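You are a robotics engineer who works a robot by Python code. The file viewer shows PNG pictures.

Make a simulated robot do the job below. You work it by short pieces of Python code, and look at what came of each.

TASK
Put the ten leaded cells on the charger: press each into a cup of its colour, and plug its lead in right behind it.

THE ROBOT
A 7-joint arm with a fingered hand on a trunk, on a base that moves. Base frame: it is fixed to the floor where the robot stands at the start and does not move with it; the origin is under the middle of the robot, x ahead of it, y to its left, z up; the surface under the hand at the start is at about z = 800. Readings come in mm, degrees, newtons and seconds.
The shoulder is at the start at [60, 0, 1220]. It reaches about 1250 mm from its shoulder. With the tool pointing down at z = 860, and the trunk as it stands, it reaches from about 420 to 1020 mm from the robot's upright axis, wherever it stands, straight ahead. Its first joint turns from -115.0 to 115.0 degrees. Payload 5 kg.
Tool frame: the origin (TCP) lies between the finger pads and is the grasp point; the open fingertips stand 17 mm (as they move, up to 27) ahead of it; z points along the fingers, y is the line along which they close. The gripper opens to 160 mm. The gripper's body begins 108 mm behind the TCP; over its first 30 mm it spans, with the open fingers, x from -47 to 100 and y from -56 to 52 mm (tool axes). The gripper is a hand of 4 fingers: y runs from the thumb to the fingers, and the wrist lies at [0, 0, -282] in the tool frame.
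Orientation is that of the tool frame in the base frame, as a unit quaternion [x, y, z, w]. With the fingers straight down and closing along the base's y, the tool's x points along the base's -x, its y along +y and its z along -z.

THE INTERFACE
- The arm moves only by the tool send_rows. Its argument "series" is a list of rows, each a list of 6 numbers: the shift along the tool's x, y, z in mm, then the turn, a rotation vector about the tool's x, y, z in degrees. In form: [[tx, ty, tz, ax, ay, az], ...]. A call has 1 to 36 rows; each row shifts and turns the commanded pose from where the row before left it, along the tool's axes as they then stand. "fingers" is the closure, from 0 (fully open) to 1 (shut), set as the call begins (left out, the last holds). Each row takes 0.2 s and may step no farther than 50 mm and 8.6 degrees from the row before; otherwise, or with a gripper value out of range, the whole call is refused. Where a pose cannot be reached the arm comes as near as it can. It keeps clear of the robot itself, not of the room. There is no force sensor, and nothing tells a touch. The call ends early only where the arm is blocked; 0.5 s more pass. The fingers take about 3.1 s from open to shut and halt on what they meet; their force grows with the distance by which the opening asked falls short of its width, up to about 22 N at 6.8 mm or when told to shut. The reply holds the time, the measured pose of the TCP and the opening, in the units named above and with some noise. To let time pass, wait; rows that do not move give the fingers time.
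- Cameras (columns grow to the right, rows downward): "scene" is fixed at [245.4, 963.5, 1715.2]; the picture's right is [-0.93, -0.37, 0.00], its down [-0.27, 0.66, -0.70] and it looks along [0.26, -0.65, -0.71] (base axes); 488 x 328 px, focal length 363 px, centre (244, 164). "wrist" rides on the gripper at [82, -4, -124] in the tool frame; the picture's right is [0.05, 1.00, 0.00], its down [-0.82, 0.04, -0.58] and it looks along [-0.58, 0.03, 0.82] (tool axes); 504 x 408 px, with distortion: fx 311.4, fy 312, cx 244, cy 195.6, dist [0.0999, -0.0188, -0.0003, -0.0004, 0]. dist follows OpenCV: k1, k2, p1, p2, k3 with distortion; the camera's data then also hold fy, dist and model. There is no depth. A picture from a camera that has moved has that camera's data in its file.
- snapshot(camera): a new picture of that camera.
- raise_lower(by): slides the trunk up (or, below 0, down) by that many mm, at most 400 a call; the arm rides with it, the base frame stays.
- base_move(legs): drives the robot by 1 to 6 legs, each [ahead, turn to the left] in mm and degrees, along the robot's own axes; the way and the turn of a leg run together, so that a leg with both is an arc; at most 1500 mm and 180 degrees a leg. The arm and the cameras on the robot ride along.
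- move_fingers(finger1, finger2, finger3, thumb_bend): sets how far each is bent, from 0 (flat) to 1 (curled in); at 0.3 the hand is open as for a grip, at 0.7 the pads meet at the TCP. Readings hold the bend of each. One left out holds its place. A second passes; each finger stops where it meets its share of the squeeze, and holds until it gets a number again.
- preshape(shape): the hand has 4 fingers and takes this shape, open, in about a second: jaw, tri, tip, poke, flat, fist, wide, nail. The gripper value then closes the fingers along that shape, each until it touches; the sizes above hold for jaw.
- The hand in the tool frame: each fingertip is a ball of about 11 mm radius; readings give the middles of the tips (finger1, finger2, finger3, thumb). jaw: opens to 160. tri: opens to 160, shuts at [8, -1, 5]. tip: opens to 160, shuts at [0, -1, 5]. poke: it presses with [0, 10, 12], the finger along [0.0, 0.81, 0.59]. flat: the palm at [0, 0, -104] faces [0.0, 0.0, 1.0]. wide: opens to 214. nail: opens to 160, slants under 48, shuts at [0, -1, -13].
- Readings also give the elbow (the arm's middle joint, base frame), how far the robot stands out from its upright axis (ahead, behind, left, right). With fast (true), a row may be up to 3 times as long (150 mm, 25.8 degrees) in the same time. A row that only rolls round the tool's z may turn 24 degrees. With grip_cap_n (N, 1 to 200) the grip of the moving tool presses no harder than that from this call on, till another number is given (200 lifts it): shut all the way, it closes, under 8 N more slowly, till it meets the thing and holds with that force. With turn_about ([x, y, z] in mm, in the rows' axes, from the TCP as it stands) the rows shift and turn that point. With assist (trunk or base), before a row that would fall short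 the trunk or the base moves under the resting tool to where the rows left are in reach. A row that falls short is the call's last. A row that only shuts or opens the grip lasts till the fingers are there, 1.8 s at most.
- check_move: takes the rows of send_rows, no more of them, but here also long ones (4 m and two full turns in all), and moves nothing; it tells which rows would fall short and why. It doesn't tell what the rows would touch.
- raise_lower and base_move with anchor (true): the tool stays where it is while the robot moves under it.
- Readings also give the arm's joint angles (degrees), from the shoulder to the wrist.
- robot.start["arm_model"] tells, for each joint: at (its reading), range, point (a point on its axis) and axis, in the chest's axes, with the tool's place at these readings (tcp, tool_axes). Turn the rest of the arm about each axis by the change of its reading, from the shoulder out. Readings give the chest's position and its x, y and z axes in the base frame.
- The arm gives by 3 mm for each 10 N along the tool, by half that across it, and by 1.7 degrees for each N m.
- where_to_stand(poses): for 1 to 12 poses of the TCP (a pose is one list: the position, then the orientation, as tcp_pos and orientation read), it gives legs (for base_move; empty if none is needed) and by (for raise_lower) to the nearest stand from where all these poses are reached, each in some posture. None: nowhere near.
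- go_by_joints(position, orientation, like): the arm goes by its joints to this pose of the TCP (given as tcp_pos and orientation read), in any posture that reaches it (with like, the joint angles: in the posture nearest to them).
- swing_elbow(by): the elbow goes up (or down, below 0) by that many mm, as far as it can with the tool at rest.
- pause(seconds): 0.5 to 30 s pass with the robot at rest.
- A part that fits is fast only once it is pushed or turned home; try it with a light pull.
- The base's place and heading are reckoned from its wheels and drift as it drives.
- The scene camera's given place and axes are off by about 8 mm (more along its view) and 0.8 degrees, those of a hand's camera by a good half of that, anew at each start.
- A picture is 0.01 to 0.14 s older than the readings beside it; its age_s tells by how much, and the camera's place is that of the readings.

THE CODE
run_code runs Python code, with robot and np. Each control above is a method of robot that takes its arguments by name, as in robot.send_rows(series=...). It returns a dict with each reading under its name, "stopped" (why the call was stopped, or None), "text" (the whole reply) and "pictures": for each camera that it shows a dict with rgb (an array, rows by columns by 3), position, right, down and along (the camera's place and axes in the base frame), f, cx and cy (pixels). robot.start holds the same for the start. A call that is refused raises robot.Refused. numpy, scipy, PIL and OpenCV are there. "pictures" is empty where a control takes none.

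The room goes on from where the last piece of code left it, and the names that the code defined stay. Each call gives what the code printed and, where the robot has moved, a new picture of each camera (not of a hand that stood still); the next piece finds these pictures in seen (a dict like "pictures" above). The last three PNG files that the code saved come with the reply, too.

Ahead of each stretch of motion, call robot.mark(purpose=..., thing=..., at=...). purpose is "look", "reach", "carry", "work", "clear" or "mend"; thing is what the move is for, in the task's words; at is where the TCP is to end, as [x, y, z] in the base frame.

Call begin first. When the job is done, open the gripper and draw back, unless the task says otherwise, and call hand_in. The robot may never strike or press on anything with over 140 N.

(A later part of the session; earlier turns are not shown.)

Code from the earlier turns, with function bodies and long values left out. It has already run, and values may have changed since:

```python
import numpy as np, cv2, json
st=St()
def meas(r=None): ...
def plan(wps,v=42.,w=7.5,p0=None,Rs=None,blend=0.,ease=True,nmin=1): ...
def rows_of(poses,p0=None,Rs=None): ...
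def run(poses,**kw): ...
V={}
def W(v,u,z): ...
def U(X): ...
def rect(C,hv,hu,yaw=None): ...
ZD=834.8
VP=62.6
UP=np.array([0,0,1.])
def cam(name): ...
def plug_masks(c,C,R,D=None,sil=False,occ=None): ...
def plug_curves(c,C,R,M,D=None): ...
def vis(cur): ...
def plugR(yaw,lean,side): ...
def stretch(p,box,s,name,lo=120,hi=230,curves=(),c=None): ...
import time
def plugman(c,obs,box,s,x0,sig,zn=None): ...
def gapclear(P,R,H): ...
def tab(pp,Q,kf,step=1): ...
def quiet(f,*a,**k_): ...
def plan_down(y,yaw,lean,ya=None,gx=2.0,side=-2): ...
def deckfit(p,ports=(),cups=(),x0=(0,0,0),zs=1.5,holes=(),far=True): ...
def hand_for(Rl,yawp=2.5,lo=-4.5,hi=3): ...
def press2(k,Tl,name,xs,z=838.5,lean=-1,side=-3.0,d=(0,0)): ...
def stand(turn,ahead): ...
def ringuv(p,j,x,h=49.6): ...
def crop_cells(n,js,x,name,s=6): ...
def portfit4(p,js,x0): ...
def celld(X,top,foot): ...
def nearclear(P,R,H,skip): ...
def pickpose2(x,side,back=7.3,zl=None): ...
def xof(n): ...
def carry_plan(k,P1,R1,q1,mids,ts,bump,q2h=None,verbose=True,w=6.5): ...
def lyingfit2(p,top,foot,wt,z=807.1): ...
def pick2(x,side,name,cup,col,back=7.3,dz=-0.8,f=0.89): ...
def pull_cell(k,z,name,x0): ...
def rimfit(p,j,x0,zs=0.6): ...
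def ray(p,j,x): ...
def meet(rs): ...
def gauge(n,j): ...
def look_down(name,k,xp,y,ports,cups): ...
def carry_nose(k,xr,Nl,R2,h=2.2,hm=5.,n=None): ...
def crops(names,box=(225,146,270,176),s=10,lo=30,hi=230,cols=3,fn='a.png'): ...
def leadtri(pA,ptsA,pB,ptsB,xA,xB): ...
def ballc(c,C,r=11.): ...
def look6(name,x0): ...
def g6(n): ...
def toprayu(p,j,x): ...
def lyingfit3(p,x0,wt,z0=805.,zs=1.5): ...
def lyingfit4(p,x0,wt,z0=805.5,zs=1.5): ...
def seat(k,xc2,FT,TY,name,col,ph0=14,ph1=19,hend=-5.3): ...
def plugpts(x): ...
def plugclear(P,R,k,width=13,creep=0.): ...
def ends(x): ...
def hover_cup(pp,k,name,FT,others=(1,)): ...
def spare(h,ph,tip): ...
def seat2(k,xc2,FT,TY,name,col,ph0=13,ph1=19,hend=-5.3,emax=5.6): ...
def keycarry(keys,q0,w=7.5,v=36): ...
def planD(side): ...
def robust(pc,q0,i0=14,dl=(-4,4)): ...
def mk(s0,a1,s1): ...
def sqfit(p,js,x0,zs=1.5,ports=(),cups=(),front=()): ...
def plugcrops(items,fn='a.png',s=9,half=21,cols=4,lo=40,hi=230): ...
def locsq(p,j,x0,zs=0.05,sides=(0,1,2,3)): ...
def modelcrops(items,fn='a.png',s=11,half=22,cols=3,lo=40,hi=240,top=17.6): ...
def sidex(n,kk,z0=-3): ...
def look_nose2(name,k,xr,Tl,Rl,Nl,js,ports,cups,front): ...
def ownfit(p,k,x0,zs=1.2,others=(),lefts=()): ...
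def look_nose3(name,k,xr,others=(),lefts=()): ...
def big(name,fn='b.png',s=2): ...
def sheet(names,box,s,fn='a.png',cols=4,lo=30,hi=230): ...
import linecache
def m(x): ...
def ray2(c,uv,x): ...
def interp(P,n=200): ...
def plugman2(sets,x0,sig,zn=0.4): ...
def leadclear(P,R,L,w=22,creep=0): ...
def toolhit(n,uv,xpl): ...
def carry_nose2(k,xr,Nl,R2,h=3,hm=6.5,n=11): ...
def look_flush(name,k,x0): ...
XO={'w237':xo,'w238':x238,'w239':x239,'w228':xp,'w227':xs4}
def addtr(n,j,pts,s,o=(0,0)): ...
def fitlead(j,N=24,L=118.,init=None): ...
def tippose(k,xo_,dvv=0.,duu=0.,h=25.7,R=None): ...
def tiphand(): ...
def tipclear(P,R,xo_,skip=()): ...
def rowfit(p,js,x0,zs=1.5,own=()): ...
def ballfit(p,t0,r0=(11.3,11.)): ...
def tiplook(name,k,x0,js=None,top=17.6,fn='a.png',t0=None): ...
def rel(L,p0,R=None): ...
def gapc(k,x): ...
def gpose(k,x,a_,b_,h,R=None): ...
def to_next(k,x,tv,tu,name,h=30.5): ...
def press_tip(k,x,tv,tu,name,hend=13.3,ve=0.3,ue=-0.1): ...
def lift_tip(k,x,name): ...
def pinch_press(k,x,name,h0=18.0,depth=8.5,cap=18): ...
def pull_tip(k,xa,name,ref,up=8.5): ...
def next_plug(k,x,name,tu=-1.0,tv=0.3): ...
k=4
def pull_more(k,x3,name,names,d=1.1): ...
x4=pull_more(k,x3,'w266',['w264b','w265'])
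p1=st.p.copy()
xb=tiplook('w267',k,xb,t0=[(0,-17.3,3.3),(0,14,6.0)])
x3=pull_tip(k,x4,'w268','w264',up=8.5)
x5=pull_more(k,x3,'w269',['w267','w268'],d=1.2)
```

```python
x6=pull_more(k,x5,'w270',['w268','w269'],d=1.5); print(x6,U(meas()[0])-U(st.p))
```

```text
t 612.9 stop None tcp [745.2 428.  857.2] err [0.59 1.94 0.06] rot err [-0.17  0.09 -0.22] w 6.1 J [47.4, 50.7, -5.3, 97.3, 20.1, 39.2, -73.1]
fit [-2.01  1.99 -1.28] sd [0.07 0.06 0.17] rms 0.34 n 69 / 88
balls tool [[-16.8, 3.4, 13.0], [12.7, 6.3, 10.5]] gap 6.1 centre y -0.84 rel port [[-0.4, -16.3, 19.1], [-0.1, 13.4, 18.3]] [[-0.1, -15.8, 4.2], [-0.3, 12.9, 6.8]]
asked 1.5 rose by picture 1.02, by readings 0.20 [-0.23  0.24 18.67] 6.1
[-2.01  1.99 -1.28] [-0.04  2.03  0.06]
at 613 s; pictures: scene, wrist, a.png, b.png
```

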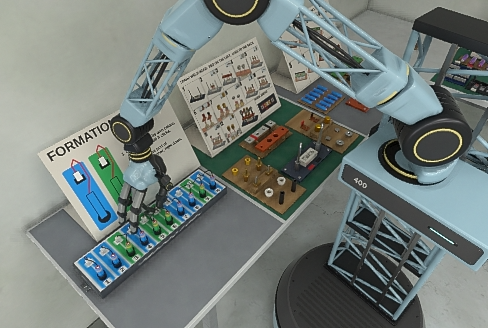

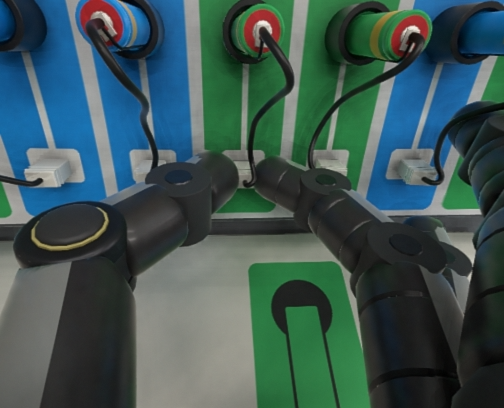

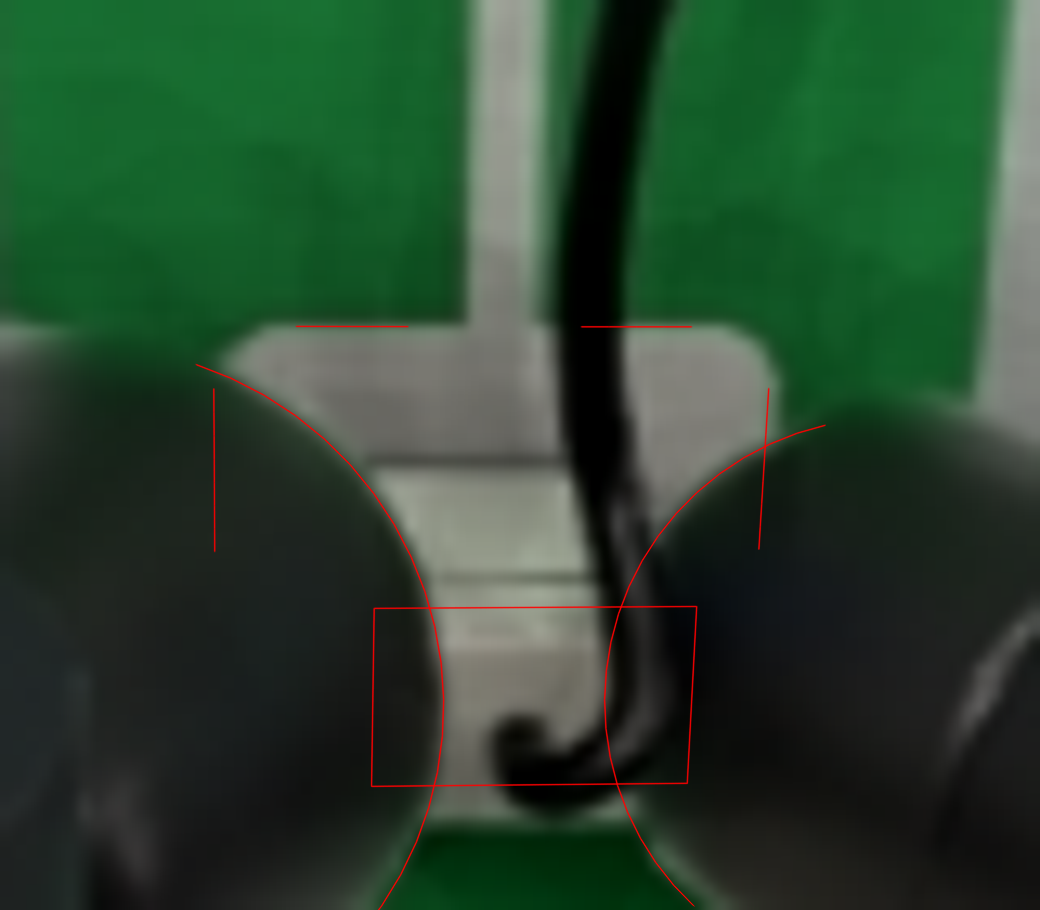

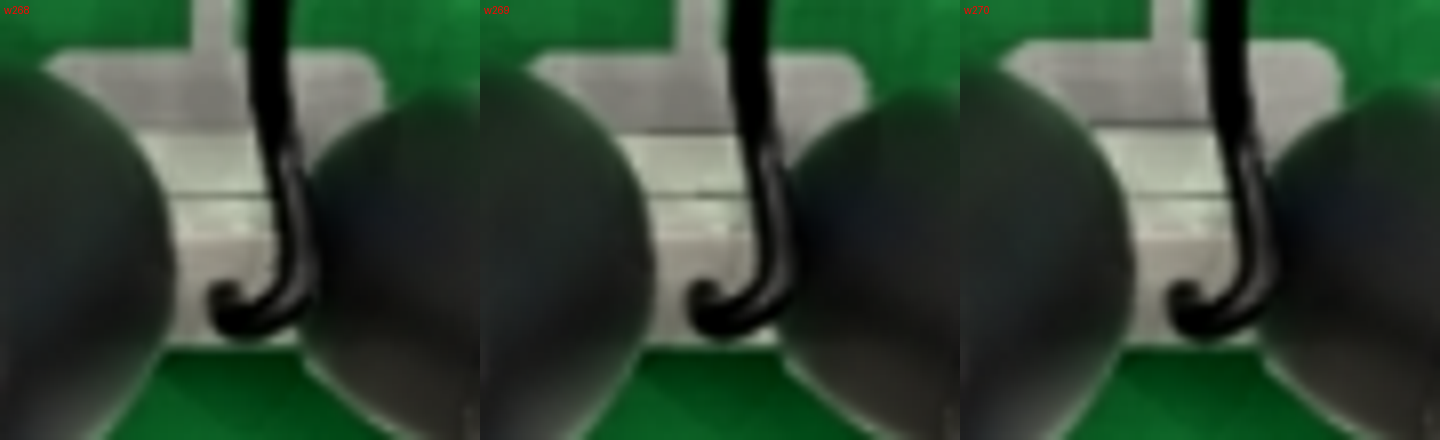

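```python
robot.mark(purpose='work',thing='lift the plug clear of port 6',at=[float(v) for v in st.p+UP*7])
p1=st.p.copy(); run(rel([(0,0,2),(0,0,4.6),(0,0,7.0)],p1)); time.sleep(0.3)
x7=tiplook('w271',k,np.array([-1.9,2,-2.1]),t0=[(0,-17.3,3.6),(0,14,6.2)],top=17.6+9); print(gapc(k,x7),U(meas()[0])-U(st.p))
p=V['w271']; c=cam(p)
stretch(p,(215,135,275,195),16,'b.png',20,200,curves=[rect(W(*(x7+[VP,46*k,ZD])),3.3,4.85)],c=c)
```

```text
t 614.4 stop None tcp [745.6 427.4 865.8] err [0.99 1.34 1.66] rot err [-0.17  0.09 -0.22] w 6.1 J [47.4, 50.1, -5.4, 97.4, 19.9, 39.8, -72.9]
fit [-2.23  2.04 -1.83] sd [0.08 0.05 0.18] rms 0.36 n 80 / 88
balls tool [[-16.9, 3.4, 13.0], [12.6, 6.4, 10.4]] gap 6.1 centre y -0.77 rel port [[-0.2, -16.3, 26.6], [0.2, 13.3, 25.7]] [[-0.1, -15.8, 4.2], [-0.2, 12.5, 5.8]]
[-0.    0.19 26.21] [0.53 1.58 1.66]
at 614 s; pictures: scene, wrist, a.png, b.png
```

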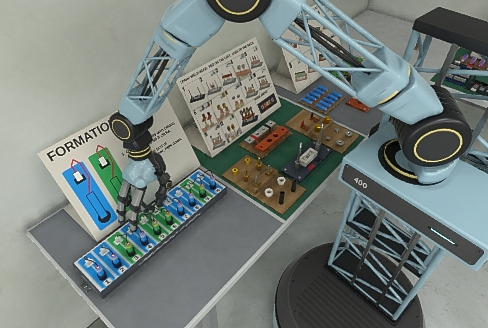

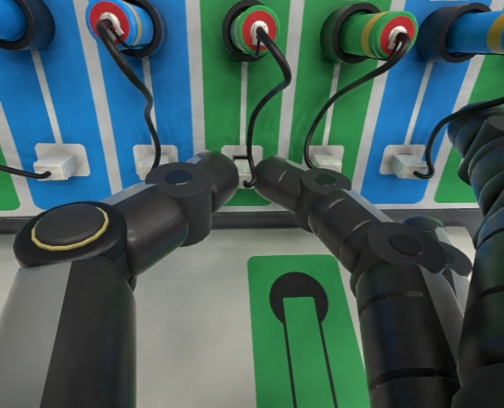

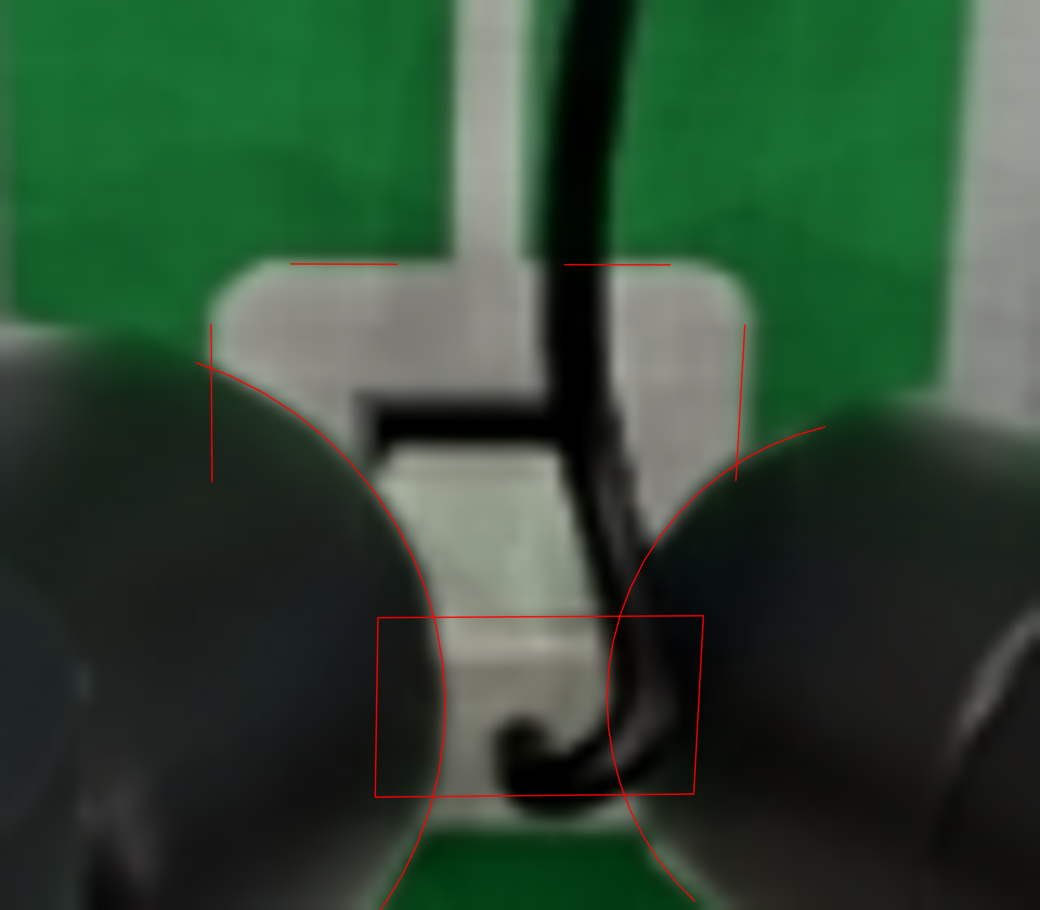

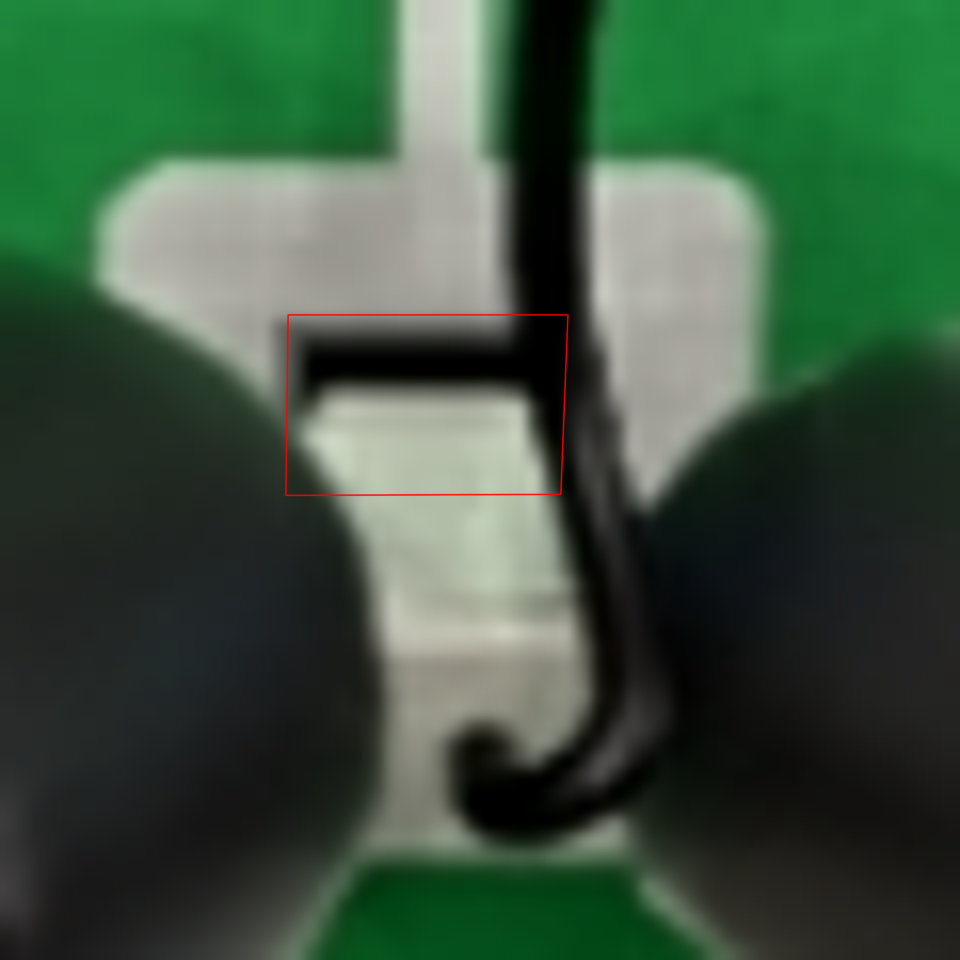

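```python
y6=plugman(c,{'noseL':(322,390),'nose':(None,388),'sh':(None,428),'tf':(None,655),'tb':(None,858),'lead':(483,755)},(215,135),16,np.r_[x7+[VP+0.8,46*k-0.4,ZD+26.5],0,2,0],[2,2,0.7,3,8,6])
Cq,Rq=W(*y6[:3]),plugR(*y6[3:])
stretch(p,(215,135,275,195),16,'b.png',20,200,curves=vis(plug_curves(c,Cq,Rq,plug_masks(c,Cq,Rq)))+[rect(W(*(x7+[VP,46*k,ZD])),3.3,4.85)],c=c)
print('nose',U(plugpts(y6)['nc'])-x7-[VP,46*k,ZD],'top',y6[:3]-x7-[VP,46*k,ZD])
# the same fit for the pressed / pulled plugs
for n,kk,rows in (('w257b',2,(460,625,805,(548,715))),('w258',2,(441,603,778,(537,690))),('w262',3,(478,648,820,(523,735))),('w267',4,(492,665,838,(525,748))),('w268',4,(480,652,828,(520,742))),('w255',1,(452,608,778,(520,690))),('w243',0,(447,600,778,(540,690)))):
    c_=cam(V[n]); x_=XO[n]
    y_=quiet(plugman,c_,{'sh':(None,rows[0]),'tf':(None,rows[1]),'tb':(None,rows[2]),'lead':rows[3]},(205,125),13,np.r_[x_+[VP,46*kk,ZD+17.2],0,0,0],[2,2,0.1,1,8,1])
    print(n,10-kk,'top',(y_[:3]-x_-[VP,46*kk,ZD]).round(2),'lean %.1f'%y_[4],'nose v %.2f'%(U(plugpts(y_)['nc'])-x_-[VP,46*kk,ZD])[0])
```

```text
[ 61.98 185.74 859.41   0.92   1.94  -1.3 ] [-0.  -0.4 -0.2  0.6 -1.   0.7  0.   0.3  0.4  0.1 -0.1  0.3 -0.  -0.2]
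nose [0.8  0.22 2.75] top [ 1.61 -0.3  26.43]
w257b 8 top [ 0.21  0.49 17.2 ] lean 0.2 nose v 0.13
w258 8 top [ 0.24  0.54 17.2 ] lean 0.1 nose v 0.19
w262 7 top [ 0.82 -0.16 17.2 ] lean 1.0 nose v 0.42
w267 6 top [ 0.84 -0.19 17.2 ] lean 0.7 nose v 0.54
w268 6 top [ 1.2  -0.17 17.2 ] lean 1.4 nose v 0.61
w255 9 top [ 0.2  -0.05 17.2 ] lean -0.5 nose v 0.42
w243 10 top [ 1.03  0.44 17.2 ] lean 0.9 nose v 0.64
at 614 s; pictures: b.png
```

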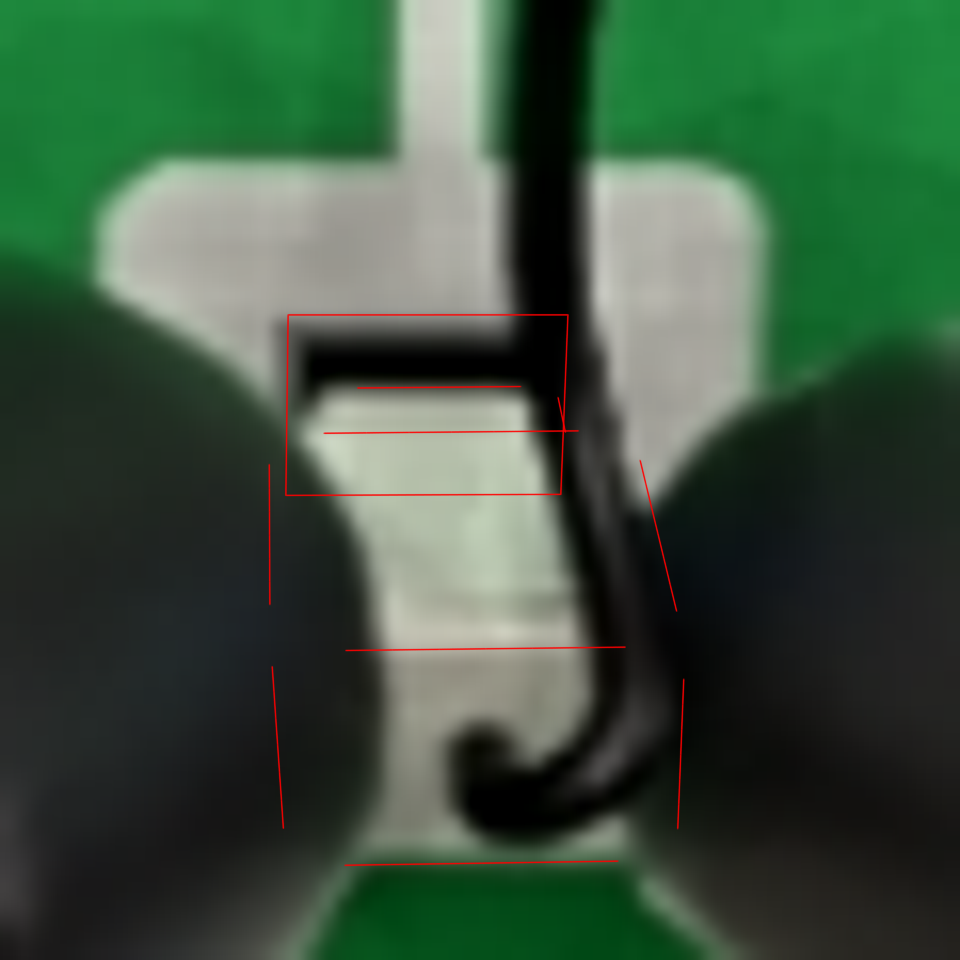

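```python
robot.mark(purpose='work',thing='press the plug into port 6 again',at=[float(v) for v in st.p-UP*17])
p1=st.p.copy(); run(rel([(-0.6,0,-1.2),(-0.7,0,-3),(-0.7,0,-5.2)],p1)); time.sleep(0.3)
x8=tiplook('w272',k,x7,t0=[(0,-17.3,3.6),(0,14,6.2)],top=17.6+4); print(gapc(k,x8),U(meas()[0])-U(st.p)); assert x8[2]>x7[2]-1.3
run(rel([(-0.8,0,-8),(-0.9,0,-11.3),(-0.9,0,-14.6),(-0.9,0,-18)],p1)); time.sleep(0.4)
xb=tiplook('w273',k,xb,t0=[(0,-17.3,3.3),(0,14,6.0)]); print('pressed',gapc(k,xb),U(meas()[0])-U(st.p),'force %.0f'%((x7[2]-xb[2])/.3))
sheet(['w267','w272','w273'],(217,145,277,200),8,fn='b.png',cols=3,lo=20,hi=200)
```

```text
t 615.3 stop None tcp [744.8 428.3 861.2] err [0.86 2.02 2.26] rot err [-0.17  0.09 -0.22] w 6.1 J [47.5, 50.4, -5.2, 97.6, 20.0, 39.3, -73.1]
fit [-1.61  2.2  -2.69] sd [0.07 0.06 0.17] rms 0.29 n 68 / 88
balls tool [[-16.7, 3.4, 13.0], [12.8, 6.3, 10.5]] gap 6.0 centre y -0.74 rel port [[-1.5, -16.4, 22.4], [-1.2, 13.3, 21.5]] [[-0.1, -15.8, 4.2], [-0.2, 12.5, 5.8]]
[-1.32  0.03 21.88] [0.19 2.19 2.26]
t 616.3 stop None tcp [744.4 428.5 855.7] err [0.65 2.16 9.56] rot err [-0.28  0.11 -0.23] w 6.4 J [47.6, 51.2, -5.0, 97.2, 20.1, 38.8, -73.2]
fit [-2.06  1.78 -8.97] sd [0.08 0.06 0.15] rms 0.32 n 65 / 88
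balls tool [[-16.3, 3.1, 12.9], [12.8, 6.1, 10.5]] gap 5.7 centre y -0.5 rel port [[-1.2, -15.5, 16.1], [-0.9, 13.7, 15.1]] [[-0.1, -15.9, 2.4], [-0.2, 12.5, 5.8]]
pressed [-1.07  0.45 15.36] [-0.05  2.25  9.56] force 24
at 616 s; pictures: scene, wrist, a.png, b.png
```

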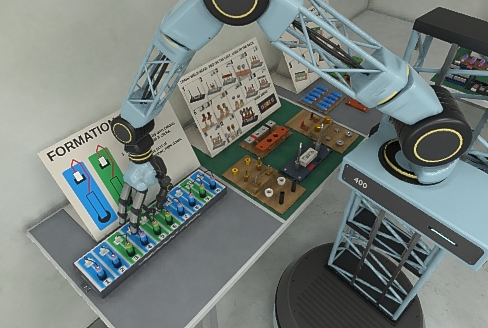

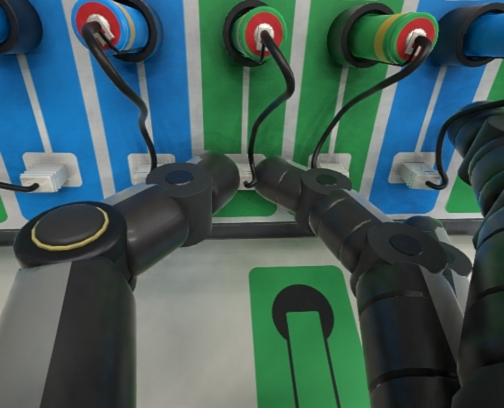

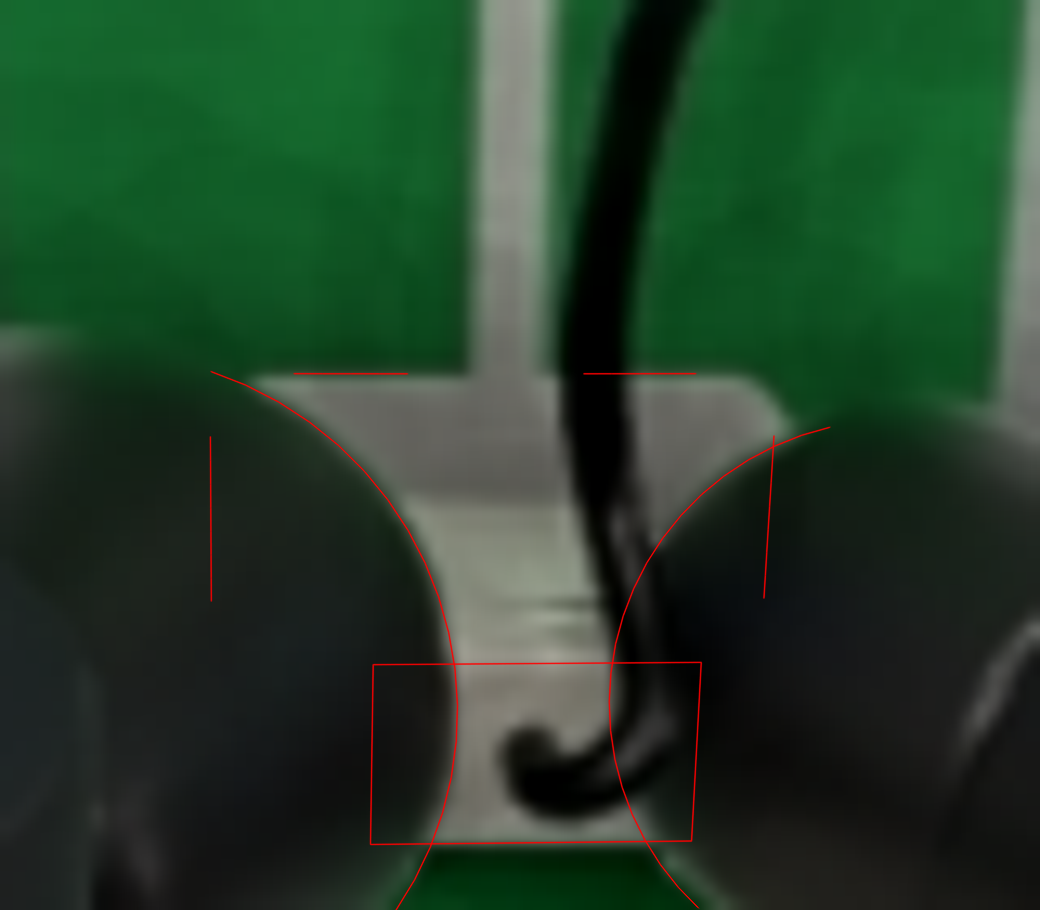

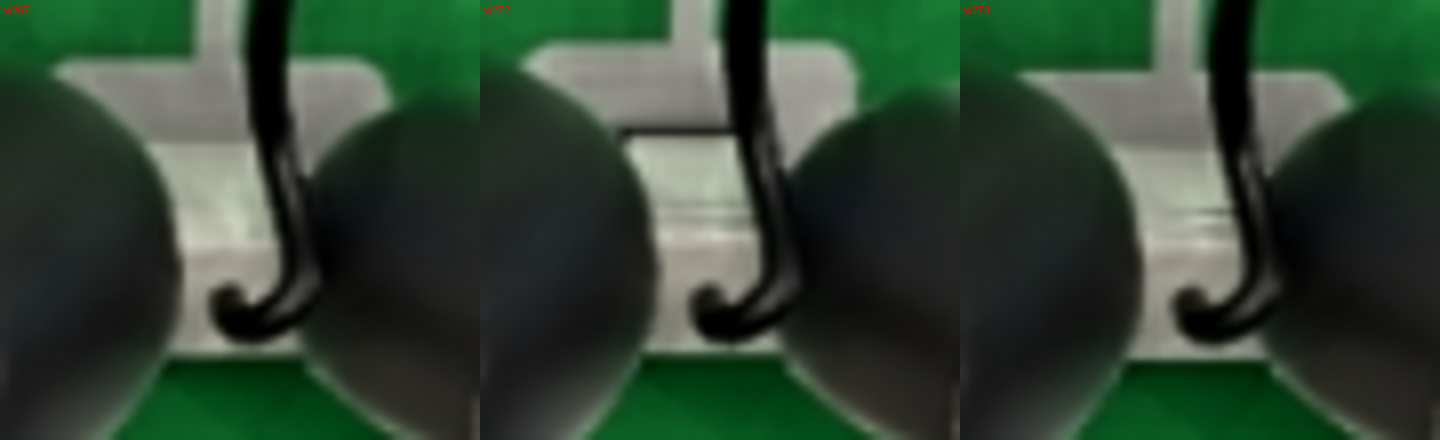

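```python
x3=pull_tip(k,np.array([-1.9,2,-2.0]),'w274','w264',up=10.0)
sheet(['w270','w273','w274'],(217,145,277,200),8,fn='b.png',cols=3,lo=20,hi=200)
```

```text
t 617.4 stop None tcp [744.3 428.9 856.1] err [ 0.55  2.56 -0.04] rot err [-0.17  0.09 -0.22] w 5.9 J [47.6, 50.8, -5.0, 97.6, 19.9, 38.8, -73.0]
fit [-1.23  1.71 -0.3 ] sd [0.07 0.06 0.15] rms 0.3 n 64 / 88
balls tool [[-16.7, 3.3, 12.9], [12.8, 6.3, 10.5]] gap 6.1 centre y -0.72 rel port [[-2.1, -15.8, 17.2], [-1.7, 13.8, 16.3]] [[0.6, -15.9, 3.6], [0.5, 13.3, 7.7]]
pulled [-1.9   0.52 16.69] [-0.27  2.6  -0.04] force -5.7 5.9
at 617 s; pictures: scene, wrist, a.png, b.png
```

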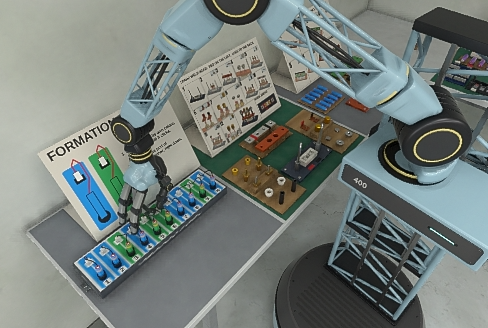

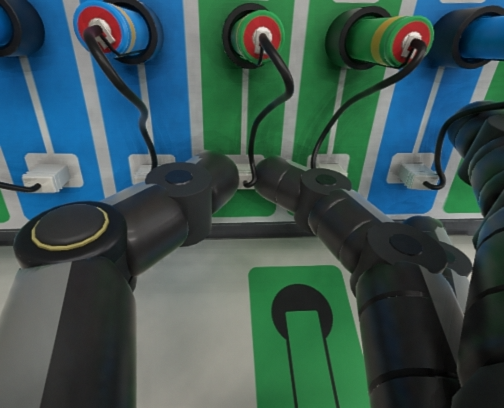

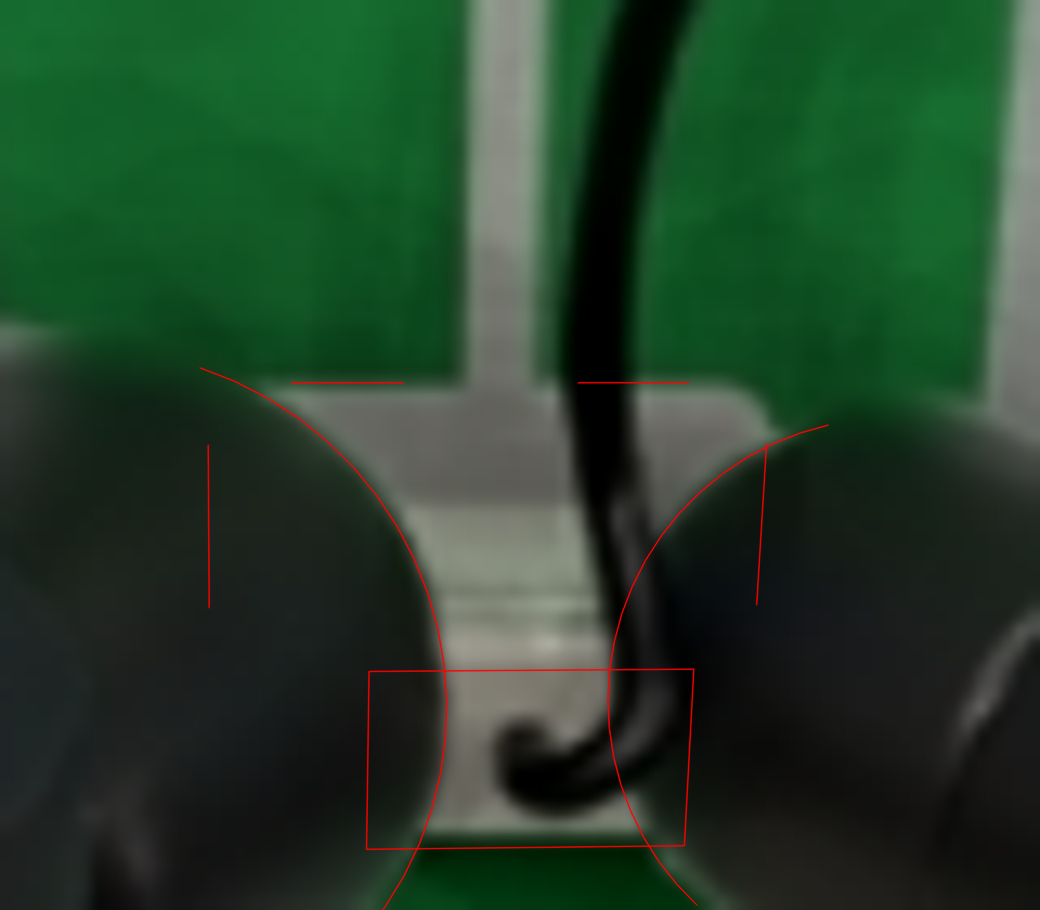

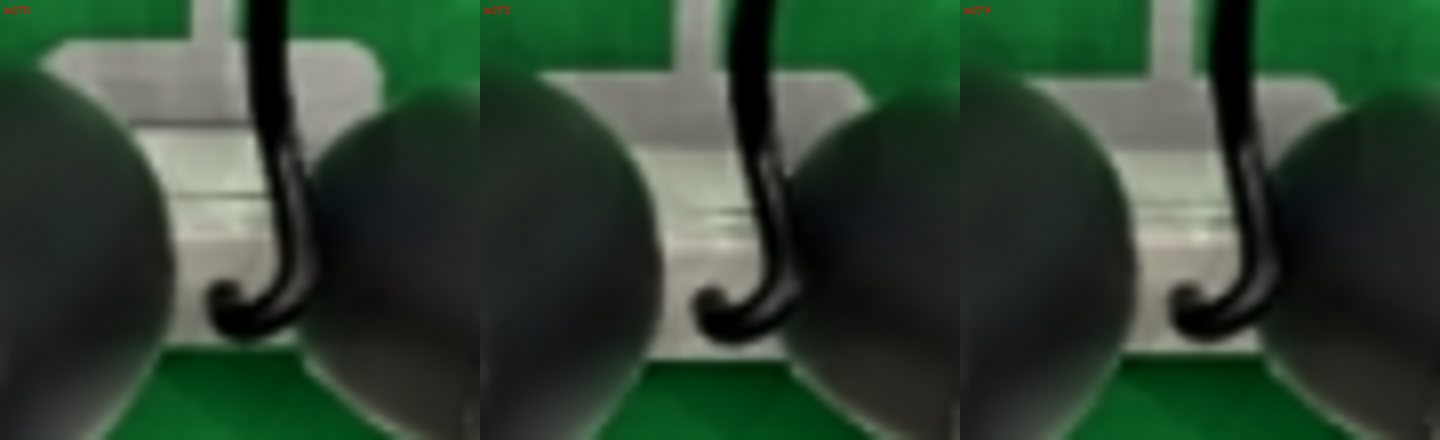

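```python
groups={8:['w76','w77'],7:['w96','w97'],6:['w119','w120','w121','w122','w123','w124'],5:['w138','w139','w140','w141','w142','w143','w144','w145','w146','w147','w148','w149'],4:['w168','w169','w170','w171','w172','w173'],3:['w186','w187','w188','w189'],2:['w202','w203','w204','w205'],1:['w224','w225','w226','w227']}
for cn,ns in groups.items():
    print('cell',cn)
    for n in ns:
        if n not in V: continue
        q=V[n]; 
        try: g_=gauge(n,0)
        except Exception as e_: g_=None
        print('  ',n,'cmd z %.1f'%q['cmd'][0][2],'meas %.1f'%q['meas'][0][2],'err %.1f'%(q['meas'][0][2]-q['cmd'][0][2]),'w',q['width'],'band,foot,gauge',[float(v) for v in g_])
for n in ('w160','w161','w162','w163','w164'): q=V[n]; print(n,'cmd z %.1f'%q['cmd'][0][2],'meas %.1f'%q['meas'][0][2],q['width'],g6(n))
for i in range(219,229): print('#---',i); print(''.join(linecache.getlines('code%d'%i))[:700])
```

```text
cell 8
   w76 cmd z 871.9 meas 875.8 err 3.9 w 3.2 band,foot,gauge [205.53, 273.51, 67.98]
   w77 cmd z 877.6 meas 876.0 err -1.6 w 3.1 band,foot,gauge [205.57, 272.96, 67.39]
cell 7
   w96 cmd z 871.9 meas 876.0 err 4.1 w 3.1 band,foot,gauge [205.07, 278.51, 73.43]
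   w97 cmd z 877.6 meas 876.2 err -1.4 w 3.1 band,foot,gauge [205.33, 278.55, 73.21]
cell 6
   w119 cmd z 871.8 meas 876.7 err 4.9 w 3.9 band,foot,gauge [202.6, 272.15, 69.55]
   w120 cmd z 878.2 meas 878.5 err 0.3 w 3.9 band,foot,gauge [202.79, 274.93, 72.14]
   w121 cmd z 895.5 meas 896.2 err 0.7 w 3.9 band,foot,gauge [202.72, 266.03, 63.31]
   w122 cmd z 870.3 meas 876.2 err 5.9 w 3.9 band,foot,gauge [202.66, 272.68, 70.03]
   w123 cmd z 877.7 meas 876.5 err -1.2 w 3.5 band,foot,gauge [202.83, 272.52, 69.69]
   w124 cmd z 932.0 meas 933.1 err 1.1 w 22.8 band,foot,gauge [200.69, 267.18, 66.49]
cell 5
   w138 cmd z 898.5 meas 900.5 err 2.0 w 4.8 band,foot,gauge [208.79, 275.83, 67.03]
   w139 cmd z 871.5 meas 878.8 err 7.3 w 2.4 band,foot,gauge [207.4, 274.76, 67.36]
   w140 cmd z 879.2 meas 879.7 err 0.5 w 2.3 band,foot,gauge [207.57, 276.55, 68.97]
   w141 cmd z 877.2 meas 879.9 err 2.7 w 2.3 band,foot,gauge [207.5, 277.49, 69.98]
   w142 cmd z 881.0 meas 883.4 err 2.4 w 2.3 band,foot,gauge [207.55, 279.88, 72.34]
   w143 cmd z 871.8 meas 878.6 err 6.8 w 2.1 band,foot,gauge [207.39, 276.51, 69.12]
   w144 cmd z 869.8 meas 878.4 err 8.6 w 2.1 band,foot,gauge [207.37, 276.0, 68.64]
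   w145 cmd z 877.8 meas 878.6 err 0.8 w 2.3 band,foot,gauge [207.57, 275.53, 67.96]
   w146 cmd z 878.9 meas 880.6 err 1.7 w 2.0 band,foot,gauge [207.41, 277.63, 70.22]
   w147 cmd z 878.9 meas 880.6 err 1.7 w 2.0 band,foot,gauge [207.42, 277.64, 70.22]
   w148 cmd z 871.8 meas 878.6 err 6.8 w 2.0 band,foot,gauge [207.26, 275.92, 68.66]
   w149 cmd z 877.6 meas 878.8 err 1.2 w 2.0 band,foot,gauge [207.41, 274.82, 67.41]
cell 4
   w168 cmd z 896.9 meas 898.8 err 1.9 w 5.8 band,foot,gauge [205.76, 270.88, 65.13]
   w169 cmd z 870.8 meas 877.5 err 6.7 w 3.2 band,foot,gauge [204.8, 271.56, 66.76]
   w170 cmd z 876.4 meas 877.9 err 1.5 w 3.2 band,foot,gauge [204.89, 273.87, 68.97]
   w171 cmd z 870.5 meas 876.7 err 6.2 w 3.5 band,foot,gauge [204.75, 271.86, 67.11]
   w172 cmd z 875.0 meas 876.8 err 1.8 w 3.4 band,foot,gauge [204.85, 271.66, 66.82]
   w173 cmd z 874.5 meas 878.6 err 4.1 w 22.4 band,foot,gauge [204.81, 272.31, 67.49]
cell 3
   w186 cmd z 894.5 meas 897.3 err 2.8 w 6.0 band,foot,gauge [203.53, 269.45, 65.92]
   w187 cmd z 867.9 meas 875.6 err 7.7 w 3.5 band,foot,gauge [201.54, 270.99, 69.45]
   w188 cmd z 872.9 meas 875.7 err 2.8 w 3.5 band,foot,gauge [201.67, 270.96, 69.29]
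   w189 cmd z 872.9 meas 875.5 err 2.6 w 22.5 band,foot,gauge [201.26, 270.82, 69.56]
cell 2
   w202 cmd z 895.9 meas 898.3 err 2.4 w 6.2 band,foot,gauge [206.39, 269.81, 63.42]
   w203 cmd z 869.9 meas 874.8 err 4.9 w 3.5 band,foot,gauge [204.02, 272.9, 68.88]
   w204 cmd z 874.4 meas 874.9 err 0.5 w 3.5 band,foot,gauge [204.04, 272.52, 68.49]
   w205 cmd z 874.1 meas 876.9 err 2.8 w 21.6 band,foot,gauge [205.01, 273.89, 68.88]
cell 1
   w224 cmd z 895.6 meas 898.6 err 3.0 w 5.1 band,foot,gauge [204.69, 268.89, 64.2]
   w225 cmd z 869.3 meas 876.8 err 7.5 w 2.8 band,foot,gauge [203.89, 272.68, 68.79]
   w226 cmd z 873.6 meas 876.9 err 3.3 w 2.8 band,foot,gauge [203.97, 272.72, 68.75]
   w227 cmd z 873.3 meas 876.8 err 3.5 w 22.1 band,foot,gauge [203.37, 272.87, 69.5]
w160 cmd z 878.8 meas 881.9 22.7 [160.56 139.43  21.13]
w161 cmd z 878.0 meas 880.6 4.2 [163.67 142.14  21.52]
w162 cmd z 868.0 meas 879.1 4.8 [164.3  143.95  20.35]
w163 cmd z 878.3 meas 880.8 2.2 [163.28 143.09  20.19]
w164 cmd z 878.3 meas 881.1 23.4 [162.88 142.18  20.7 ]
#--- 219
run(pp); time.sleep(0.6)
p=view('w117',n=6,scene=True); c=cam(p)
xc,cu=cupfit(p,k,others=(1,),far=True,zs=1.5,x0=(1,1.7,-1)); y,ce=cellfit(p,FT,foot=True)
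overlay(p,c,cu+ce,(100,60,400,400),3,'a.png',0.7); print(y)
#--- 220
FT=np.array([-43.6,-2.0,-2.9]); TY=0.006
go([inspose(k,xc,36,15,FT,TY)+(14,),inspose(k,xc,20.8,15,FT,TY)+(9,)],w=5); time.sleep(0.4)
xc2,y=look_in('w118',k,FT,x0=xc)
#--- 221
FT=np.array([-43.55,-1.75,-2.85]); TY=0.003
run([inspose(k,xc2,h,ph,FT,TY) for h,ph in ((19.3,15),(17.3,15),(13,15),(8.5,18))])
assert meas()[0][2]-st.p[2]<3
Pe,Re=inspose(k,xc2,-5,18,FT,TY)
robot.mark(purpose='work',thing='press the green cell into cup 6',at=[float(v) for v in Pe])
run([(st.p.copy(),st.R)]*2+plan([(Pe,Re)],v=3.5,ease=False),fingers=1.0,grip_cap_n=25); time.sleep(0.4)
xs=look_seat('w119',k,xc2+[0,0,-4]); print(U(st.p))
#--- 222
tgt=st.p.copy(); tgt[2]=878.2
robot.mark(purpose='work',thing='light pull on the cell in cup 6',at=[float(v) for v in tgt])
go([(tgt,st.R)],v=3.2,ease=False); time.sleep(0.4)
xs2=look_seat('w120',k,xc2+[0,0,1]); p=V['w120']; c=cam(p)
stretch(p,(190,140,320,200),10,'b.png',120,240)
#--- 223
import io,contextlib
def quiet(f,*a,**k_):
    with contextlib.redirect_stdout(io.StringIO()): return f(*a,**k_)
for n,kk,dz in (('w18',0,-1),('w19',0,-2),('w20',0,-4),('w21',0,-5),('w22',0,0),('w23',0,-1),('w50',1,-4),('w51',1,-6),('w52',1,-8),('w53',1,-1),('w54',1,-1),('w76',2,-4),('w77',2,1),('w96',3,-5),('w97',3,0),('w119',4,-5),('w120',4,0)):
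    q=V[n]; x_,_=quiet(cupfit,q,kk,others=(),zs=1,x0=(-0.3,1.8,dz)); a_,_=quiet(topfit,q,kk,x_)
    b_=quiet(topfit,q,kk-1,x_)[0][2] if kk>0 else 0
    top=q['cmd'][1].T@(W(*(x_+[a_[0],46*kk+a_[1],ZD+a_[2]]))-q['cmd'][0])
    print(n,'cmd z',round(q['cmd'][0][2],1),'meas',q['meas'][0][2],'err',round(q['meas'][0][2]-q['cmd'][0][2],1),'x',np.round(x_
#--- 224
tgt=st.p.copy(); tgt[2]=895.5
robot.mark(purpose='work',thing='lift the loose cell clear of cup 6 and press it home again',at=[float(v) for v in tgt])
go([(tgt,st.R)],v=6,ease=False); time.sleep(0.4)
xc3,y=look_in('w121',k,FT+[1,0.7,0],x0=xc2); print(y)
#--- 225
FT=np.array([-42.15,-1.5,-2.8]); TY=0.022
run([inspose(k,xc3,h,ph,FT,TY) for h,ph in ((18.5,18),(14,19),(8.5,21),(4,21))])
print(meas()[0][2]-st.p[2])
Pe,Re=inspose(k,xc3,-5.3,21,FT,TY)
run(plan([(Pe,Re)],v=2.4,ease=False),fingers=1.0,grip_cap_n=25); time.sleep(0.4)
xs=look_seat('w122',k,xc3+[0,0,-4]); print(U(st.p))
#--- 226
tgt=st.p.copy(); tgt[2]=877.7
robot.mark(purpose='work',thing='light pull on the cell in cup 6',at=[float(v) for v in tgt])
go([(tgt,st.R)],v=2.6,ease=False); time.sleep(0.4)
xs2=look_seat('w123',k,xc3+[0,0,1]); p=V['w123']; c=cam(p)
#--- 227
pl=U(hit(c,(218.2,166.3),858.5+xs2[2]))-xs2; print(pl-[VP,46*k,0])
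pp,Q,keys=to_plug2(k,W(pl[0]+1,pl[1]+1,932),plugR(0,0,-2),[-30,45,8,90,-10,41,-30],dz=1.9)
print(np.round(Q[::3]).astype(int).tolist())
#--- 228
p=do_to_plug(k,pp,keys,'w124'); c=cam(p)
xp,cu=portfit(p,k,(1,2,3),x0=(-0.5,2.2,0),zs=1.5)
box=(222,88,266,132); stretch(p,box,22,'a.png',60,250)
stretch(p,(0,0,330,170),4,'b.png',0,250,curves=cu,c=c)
at 617 s; pictures: none, as the robot has not moved
```

```python
def next_plug(k,x,name,tu=-1.0,tv=0.3,relax=(0,0,-1.2)):
    """let go of plug k-1 and flank plug k"""
    a0=gapc(k-1,x)
    robot.mark(purpose='clear',thing='plug in port %d'%(11-k),at=[float(v) for v in gpose(k-1,x,17,8,34)[0]])
    run(rel([relax]*4,st.p.copy()),fingers=0.895); assert st.last['width']>14,st.last['width']
    wp=[gpose(k-1,x,8,a0[1],27.5)+(7,),gpose(k-1,x,18,7,35)+(11,),gpose(k,x,18,tu-6,33)+(13,),gpose(k,x,9,tu,23.5)+(8,),gpose(k,x,tv,tu,18.6)+(5,)]
    pp=plan(wp,blend=0.7)
    assert 'every row is in reach' in robot.check_move(series=rows_of(pp))['text']
    robot.mark(purpose='mend',thing='plug in port %d, to press it home again'%(10-k),at=[float(v) for v in pp[-1][0]])
    run(pp); time.sleep(0.5)
    x2=tiplook(name,k,x,t0=[(0,-23,3.7),(0,19,6.0)]); print('gap centre rel port',gapc(k,x2),st.last['fingertips']); return x2
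k=5
xk=next_plug(k,np.array([-1.8,2.2,-2.6]),'w275',tu=-1.2,relax=(0.6,0,-1.4))
modelcrops([('w275',j,xk,0) for j in (k-2,k-1,k+1,k+2)],'b.png',cols=4,s=7,half=26,lo=20,hi=230)
```

```text
t 618.3 stop None tcp [743.7 427.3 856.1] err [-0.62  1.15  1.36] rot err [-0.17  0.09 -0.22] w 19.0 J [47.6, 50.8, -5.0, 97.5, 19.9, 38.9, -73.0]
t 621.0 stop None tcp [758.1 471.4 856.9] err [-1.1   3.01  1.15] rot err [-0.17  0.09 -0.22] w 17.7 J [44.1, 52.6, -6.0, 93.1, 20.7, 41.4, -70.1]
fit [-1.13  2.62 -1.36] sd [0.07 0.05 0.15] rms 0.25 n 80 / 88
balls tool [[-21.7, 3.7, 12.5], [18.7, 5.9, 10.3]] gap 17.5 centre y -0.42 rel port [[-0.8, -23.0, 17.1], [0.0, 17.5, 17.8]] [[0.4, -22.5, 4.1], [0.1, 18.0, 5.0]]
gap centre rel port [-0.37 -1.62 17.36] [[30.1, 124.6, -15.0], [0.1, 18.0, 5.0], [-29.4, 124.4, -15.0], [0.4, -22.5, 4.1]]
at 621 s; pictures: scene, wrist, a.png, b.png
```

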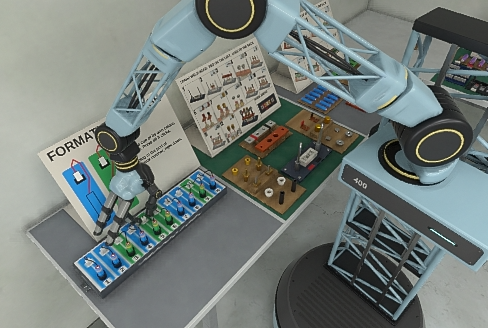

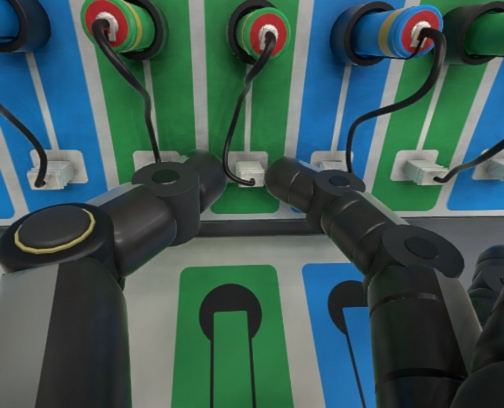

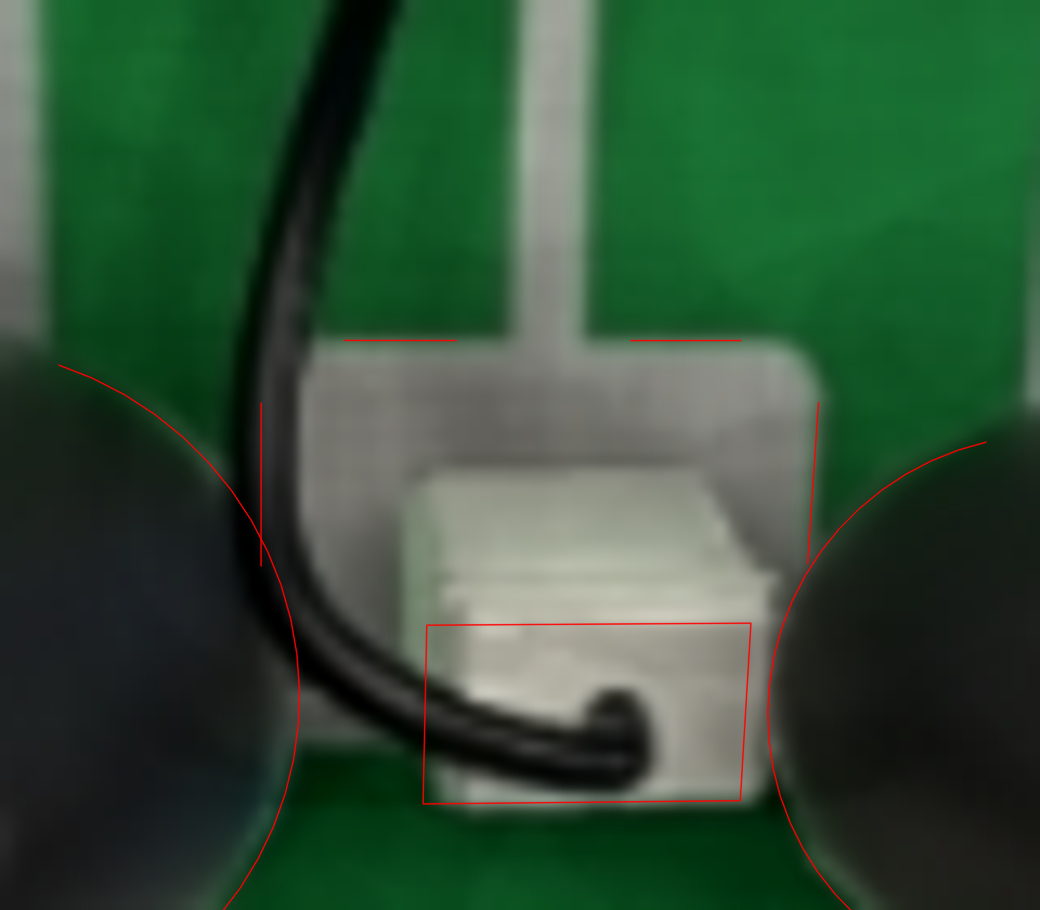

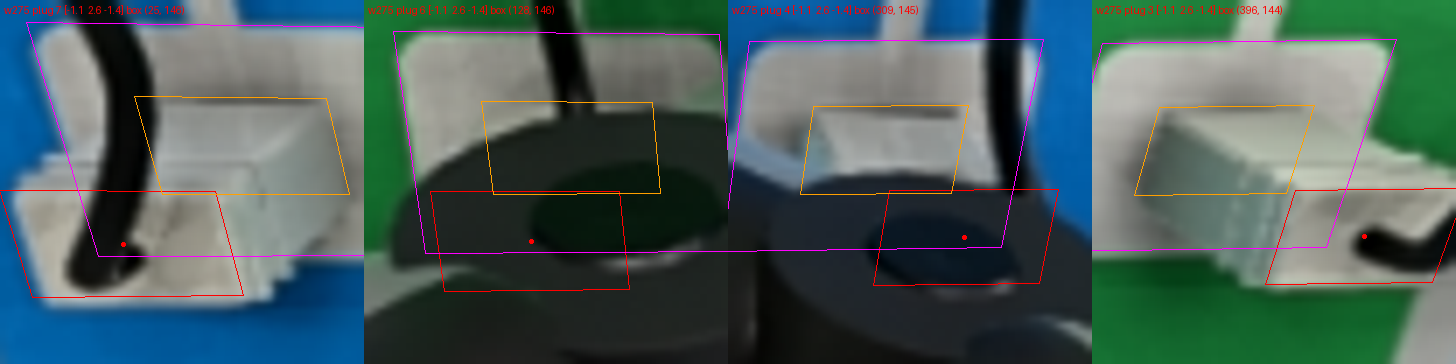

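```python
def pull_test(k,xb,name,ref,over=2.0,x_free=-2.2):
    hb=gapc(k,xb)[2]; hc=hb+(xb[2]-x_free); F=(x_free-xb[2])/.3; hn=hb+0.065*F
    up=hn+over-hc; p1=st.p.copy()
    robot.mark(purpose='work',thing='light pull on the plug in port %d'%(10-k),at=[float(v) for v in p1+UP*up])
    run(rel([(0,0,up*.42),(0,0,up*.78),(0,0,up)],p1)); time.sleep(0.3)
    x3=tiplook(name,k,np.r_[xb[:2],x_free+1],t0=[(0,-17.3,3.6),(0,14,6.2)]); g=gapc(k,x3)
    print('pressed h %.2f at %.0f N; no-load h %.2f; a free plug would give %.2f; now %.2f'%(hb,F,hn,hn+over,g[2]),g,'reading err',U(meas()[0])-U(st.p))
    sheet([ref+'a',ref+'b',name],(217,145,277,200),8,fn='b.png',cols=3,lo=20,hi=200); return x3
xk_=xk.copy(); xk_[2]=-1.9
xa,xb=pinch_press(k,xk_,'w276',depth=9.0)
x3=pull_test(k,xb,'w277','w276')
```

```text
t 622.3 stop None tcp [759.8 472.  856.4] err [-0.48  1.84  0.55] rot err [-0.17  0.09 -0.22] w 7.0 J [44.0, 52.6, -6.0, 92.9, 20.7, 41.5, -70.0]
fit [-0.81  2.88 -1.76] sd [0.07 0.06 0.16] rms 0.3 n 71 / 88
balls tool [[-19.0, 0.7, 15.0], [15.5, 5.9, 10.7]] gap 8.7 centre y 0.44 rel port [[-0.1, -18.7, 20.8], [0.1, 16.1, 18.1]] [[0.6, -14.9, 3.9], [0.1, 15.2, 6.1]]
pinched [-0.22  0.13 17.86] 7.0
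t 623.4 stop None tcp [760.6 471.9 854.1] err [0.17 1.68 7.25] rot err [-0.28  0.11 -0.23] w 7.3 J [44.1, 53.0, -5.9, 92.6, 20.6, 41.3, -70.0]
fit [-1.46  3.15 -7.93] sd [0.07 0.06 0.15] rms 0.3 n 71 / 88
balls tool [[-17.6, -0.6, 13.9], [16.2, 5.7, 11.1]] gap 8.8 centre y 0.74 rel port [[0.9, -17.6, 19.3], [0.9, 16.6, 15.5]] [[0.0, -14.0, 3.0], [0.1, 15.2, 6.1]]
pressed [ 0.56 -0.03 15.03] [-0.36  1.65  7.25] force 21
t 624.4 stop None tcp [760.3 470.9 856.2] err [-0.13  0.68  0.37] rot err [ 0.08  0.17 -0.2 ] w 7.4 J [44.0, 52.7, -5.9, 92.7, 20.5, 41.5, -69.8]
fit [-1.22  2.81 -0.57] sd [0.07 0.06 0.15] rms 0.29 n 71 / 88
balls tool [[-18.9, 1.7, 15.4], [15.5, 5.8, 10.8]] gap 8.2 centre y 0.61 rel port [[0.3, -18.4, 18.7], [0.6, 16.2, 16.9]] [[0.1, -14.4, 4.3], [0.1, 15.2, 6.1]]
pressed h 15.03 at 19 N; no-load h 16.28; a free plug would give 18.28; now 16.64 [ 0.32  0.3  16.64] reading err [-0.34  0.61  0.37]
at 624 s; pictures: scene, wrist, a.png, b.png
```

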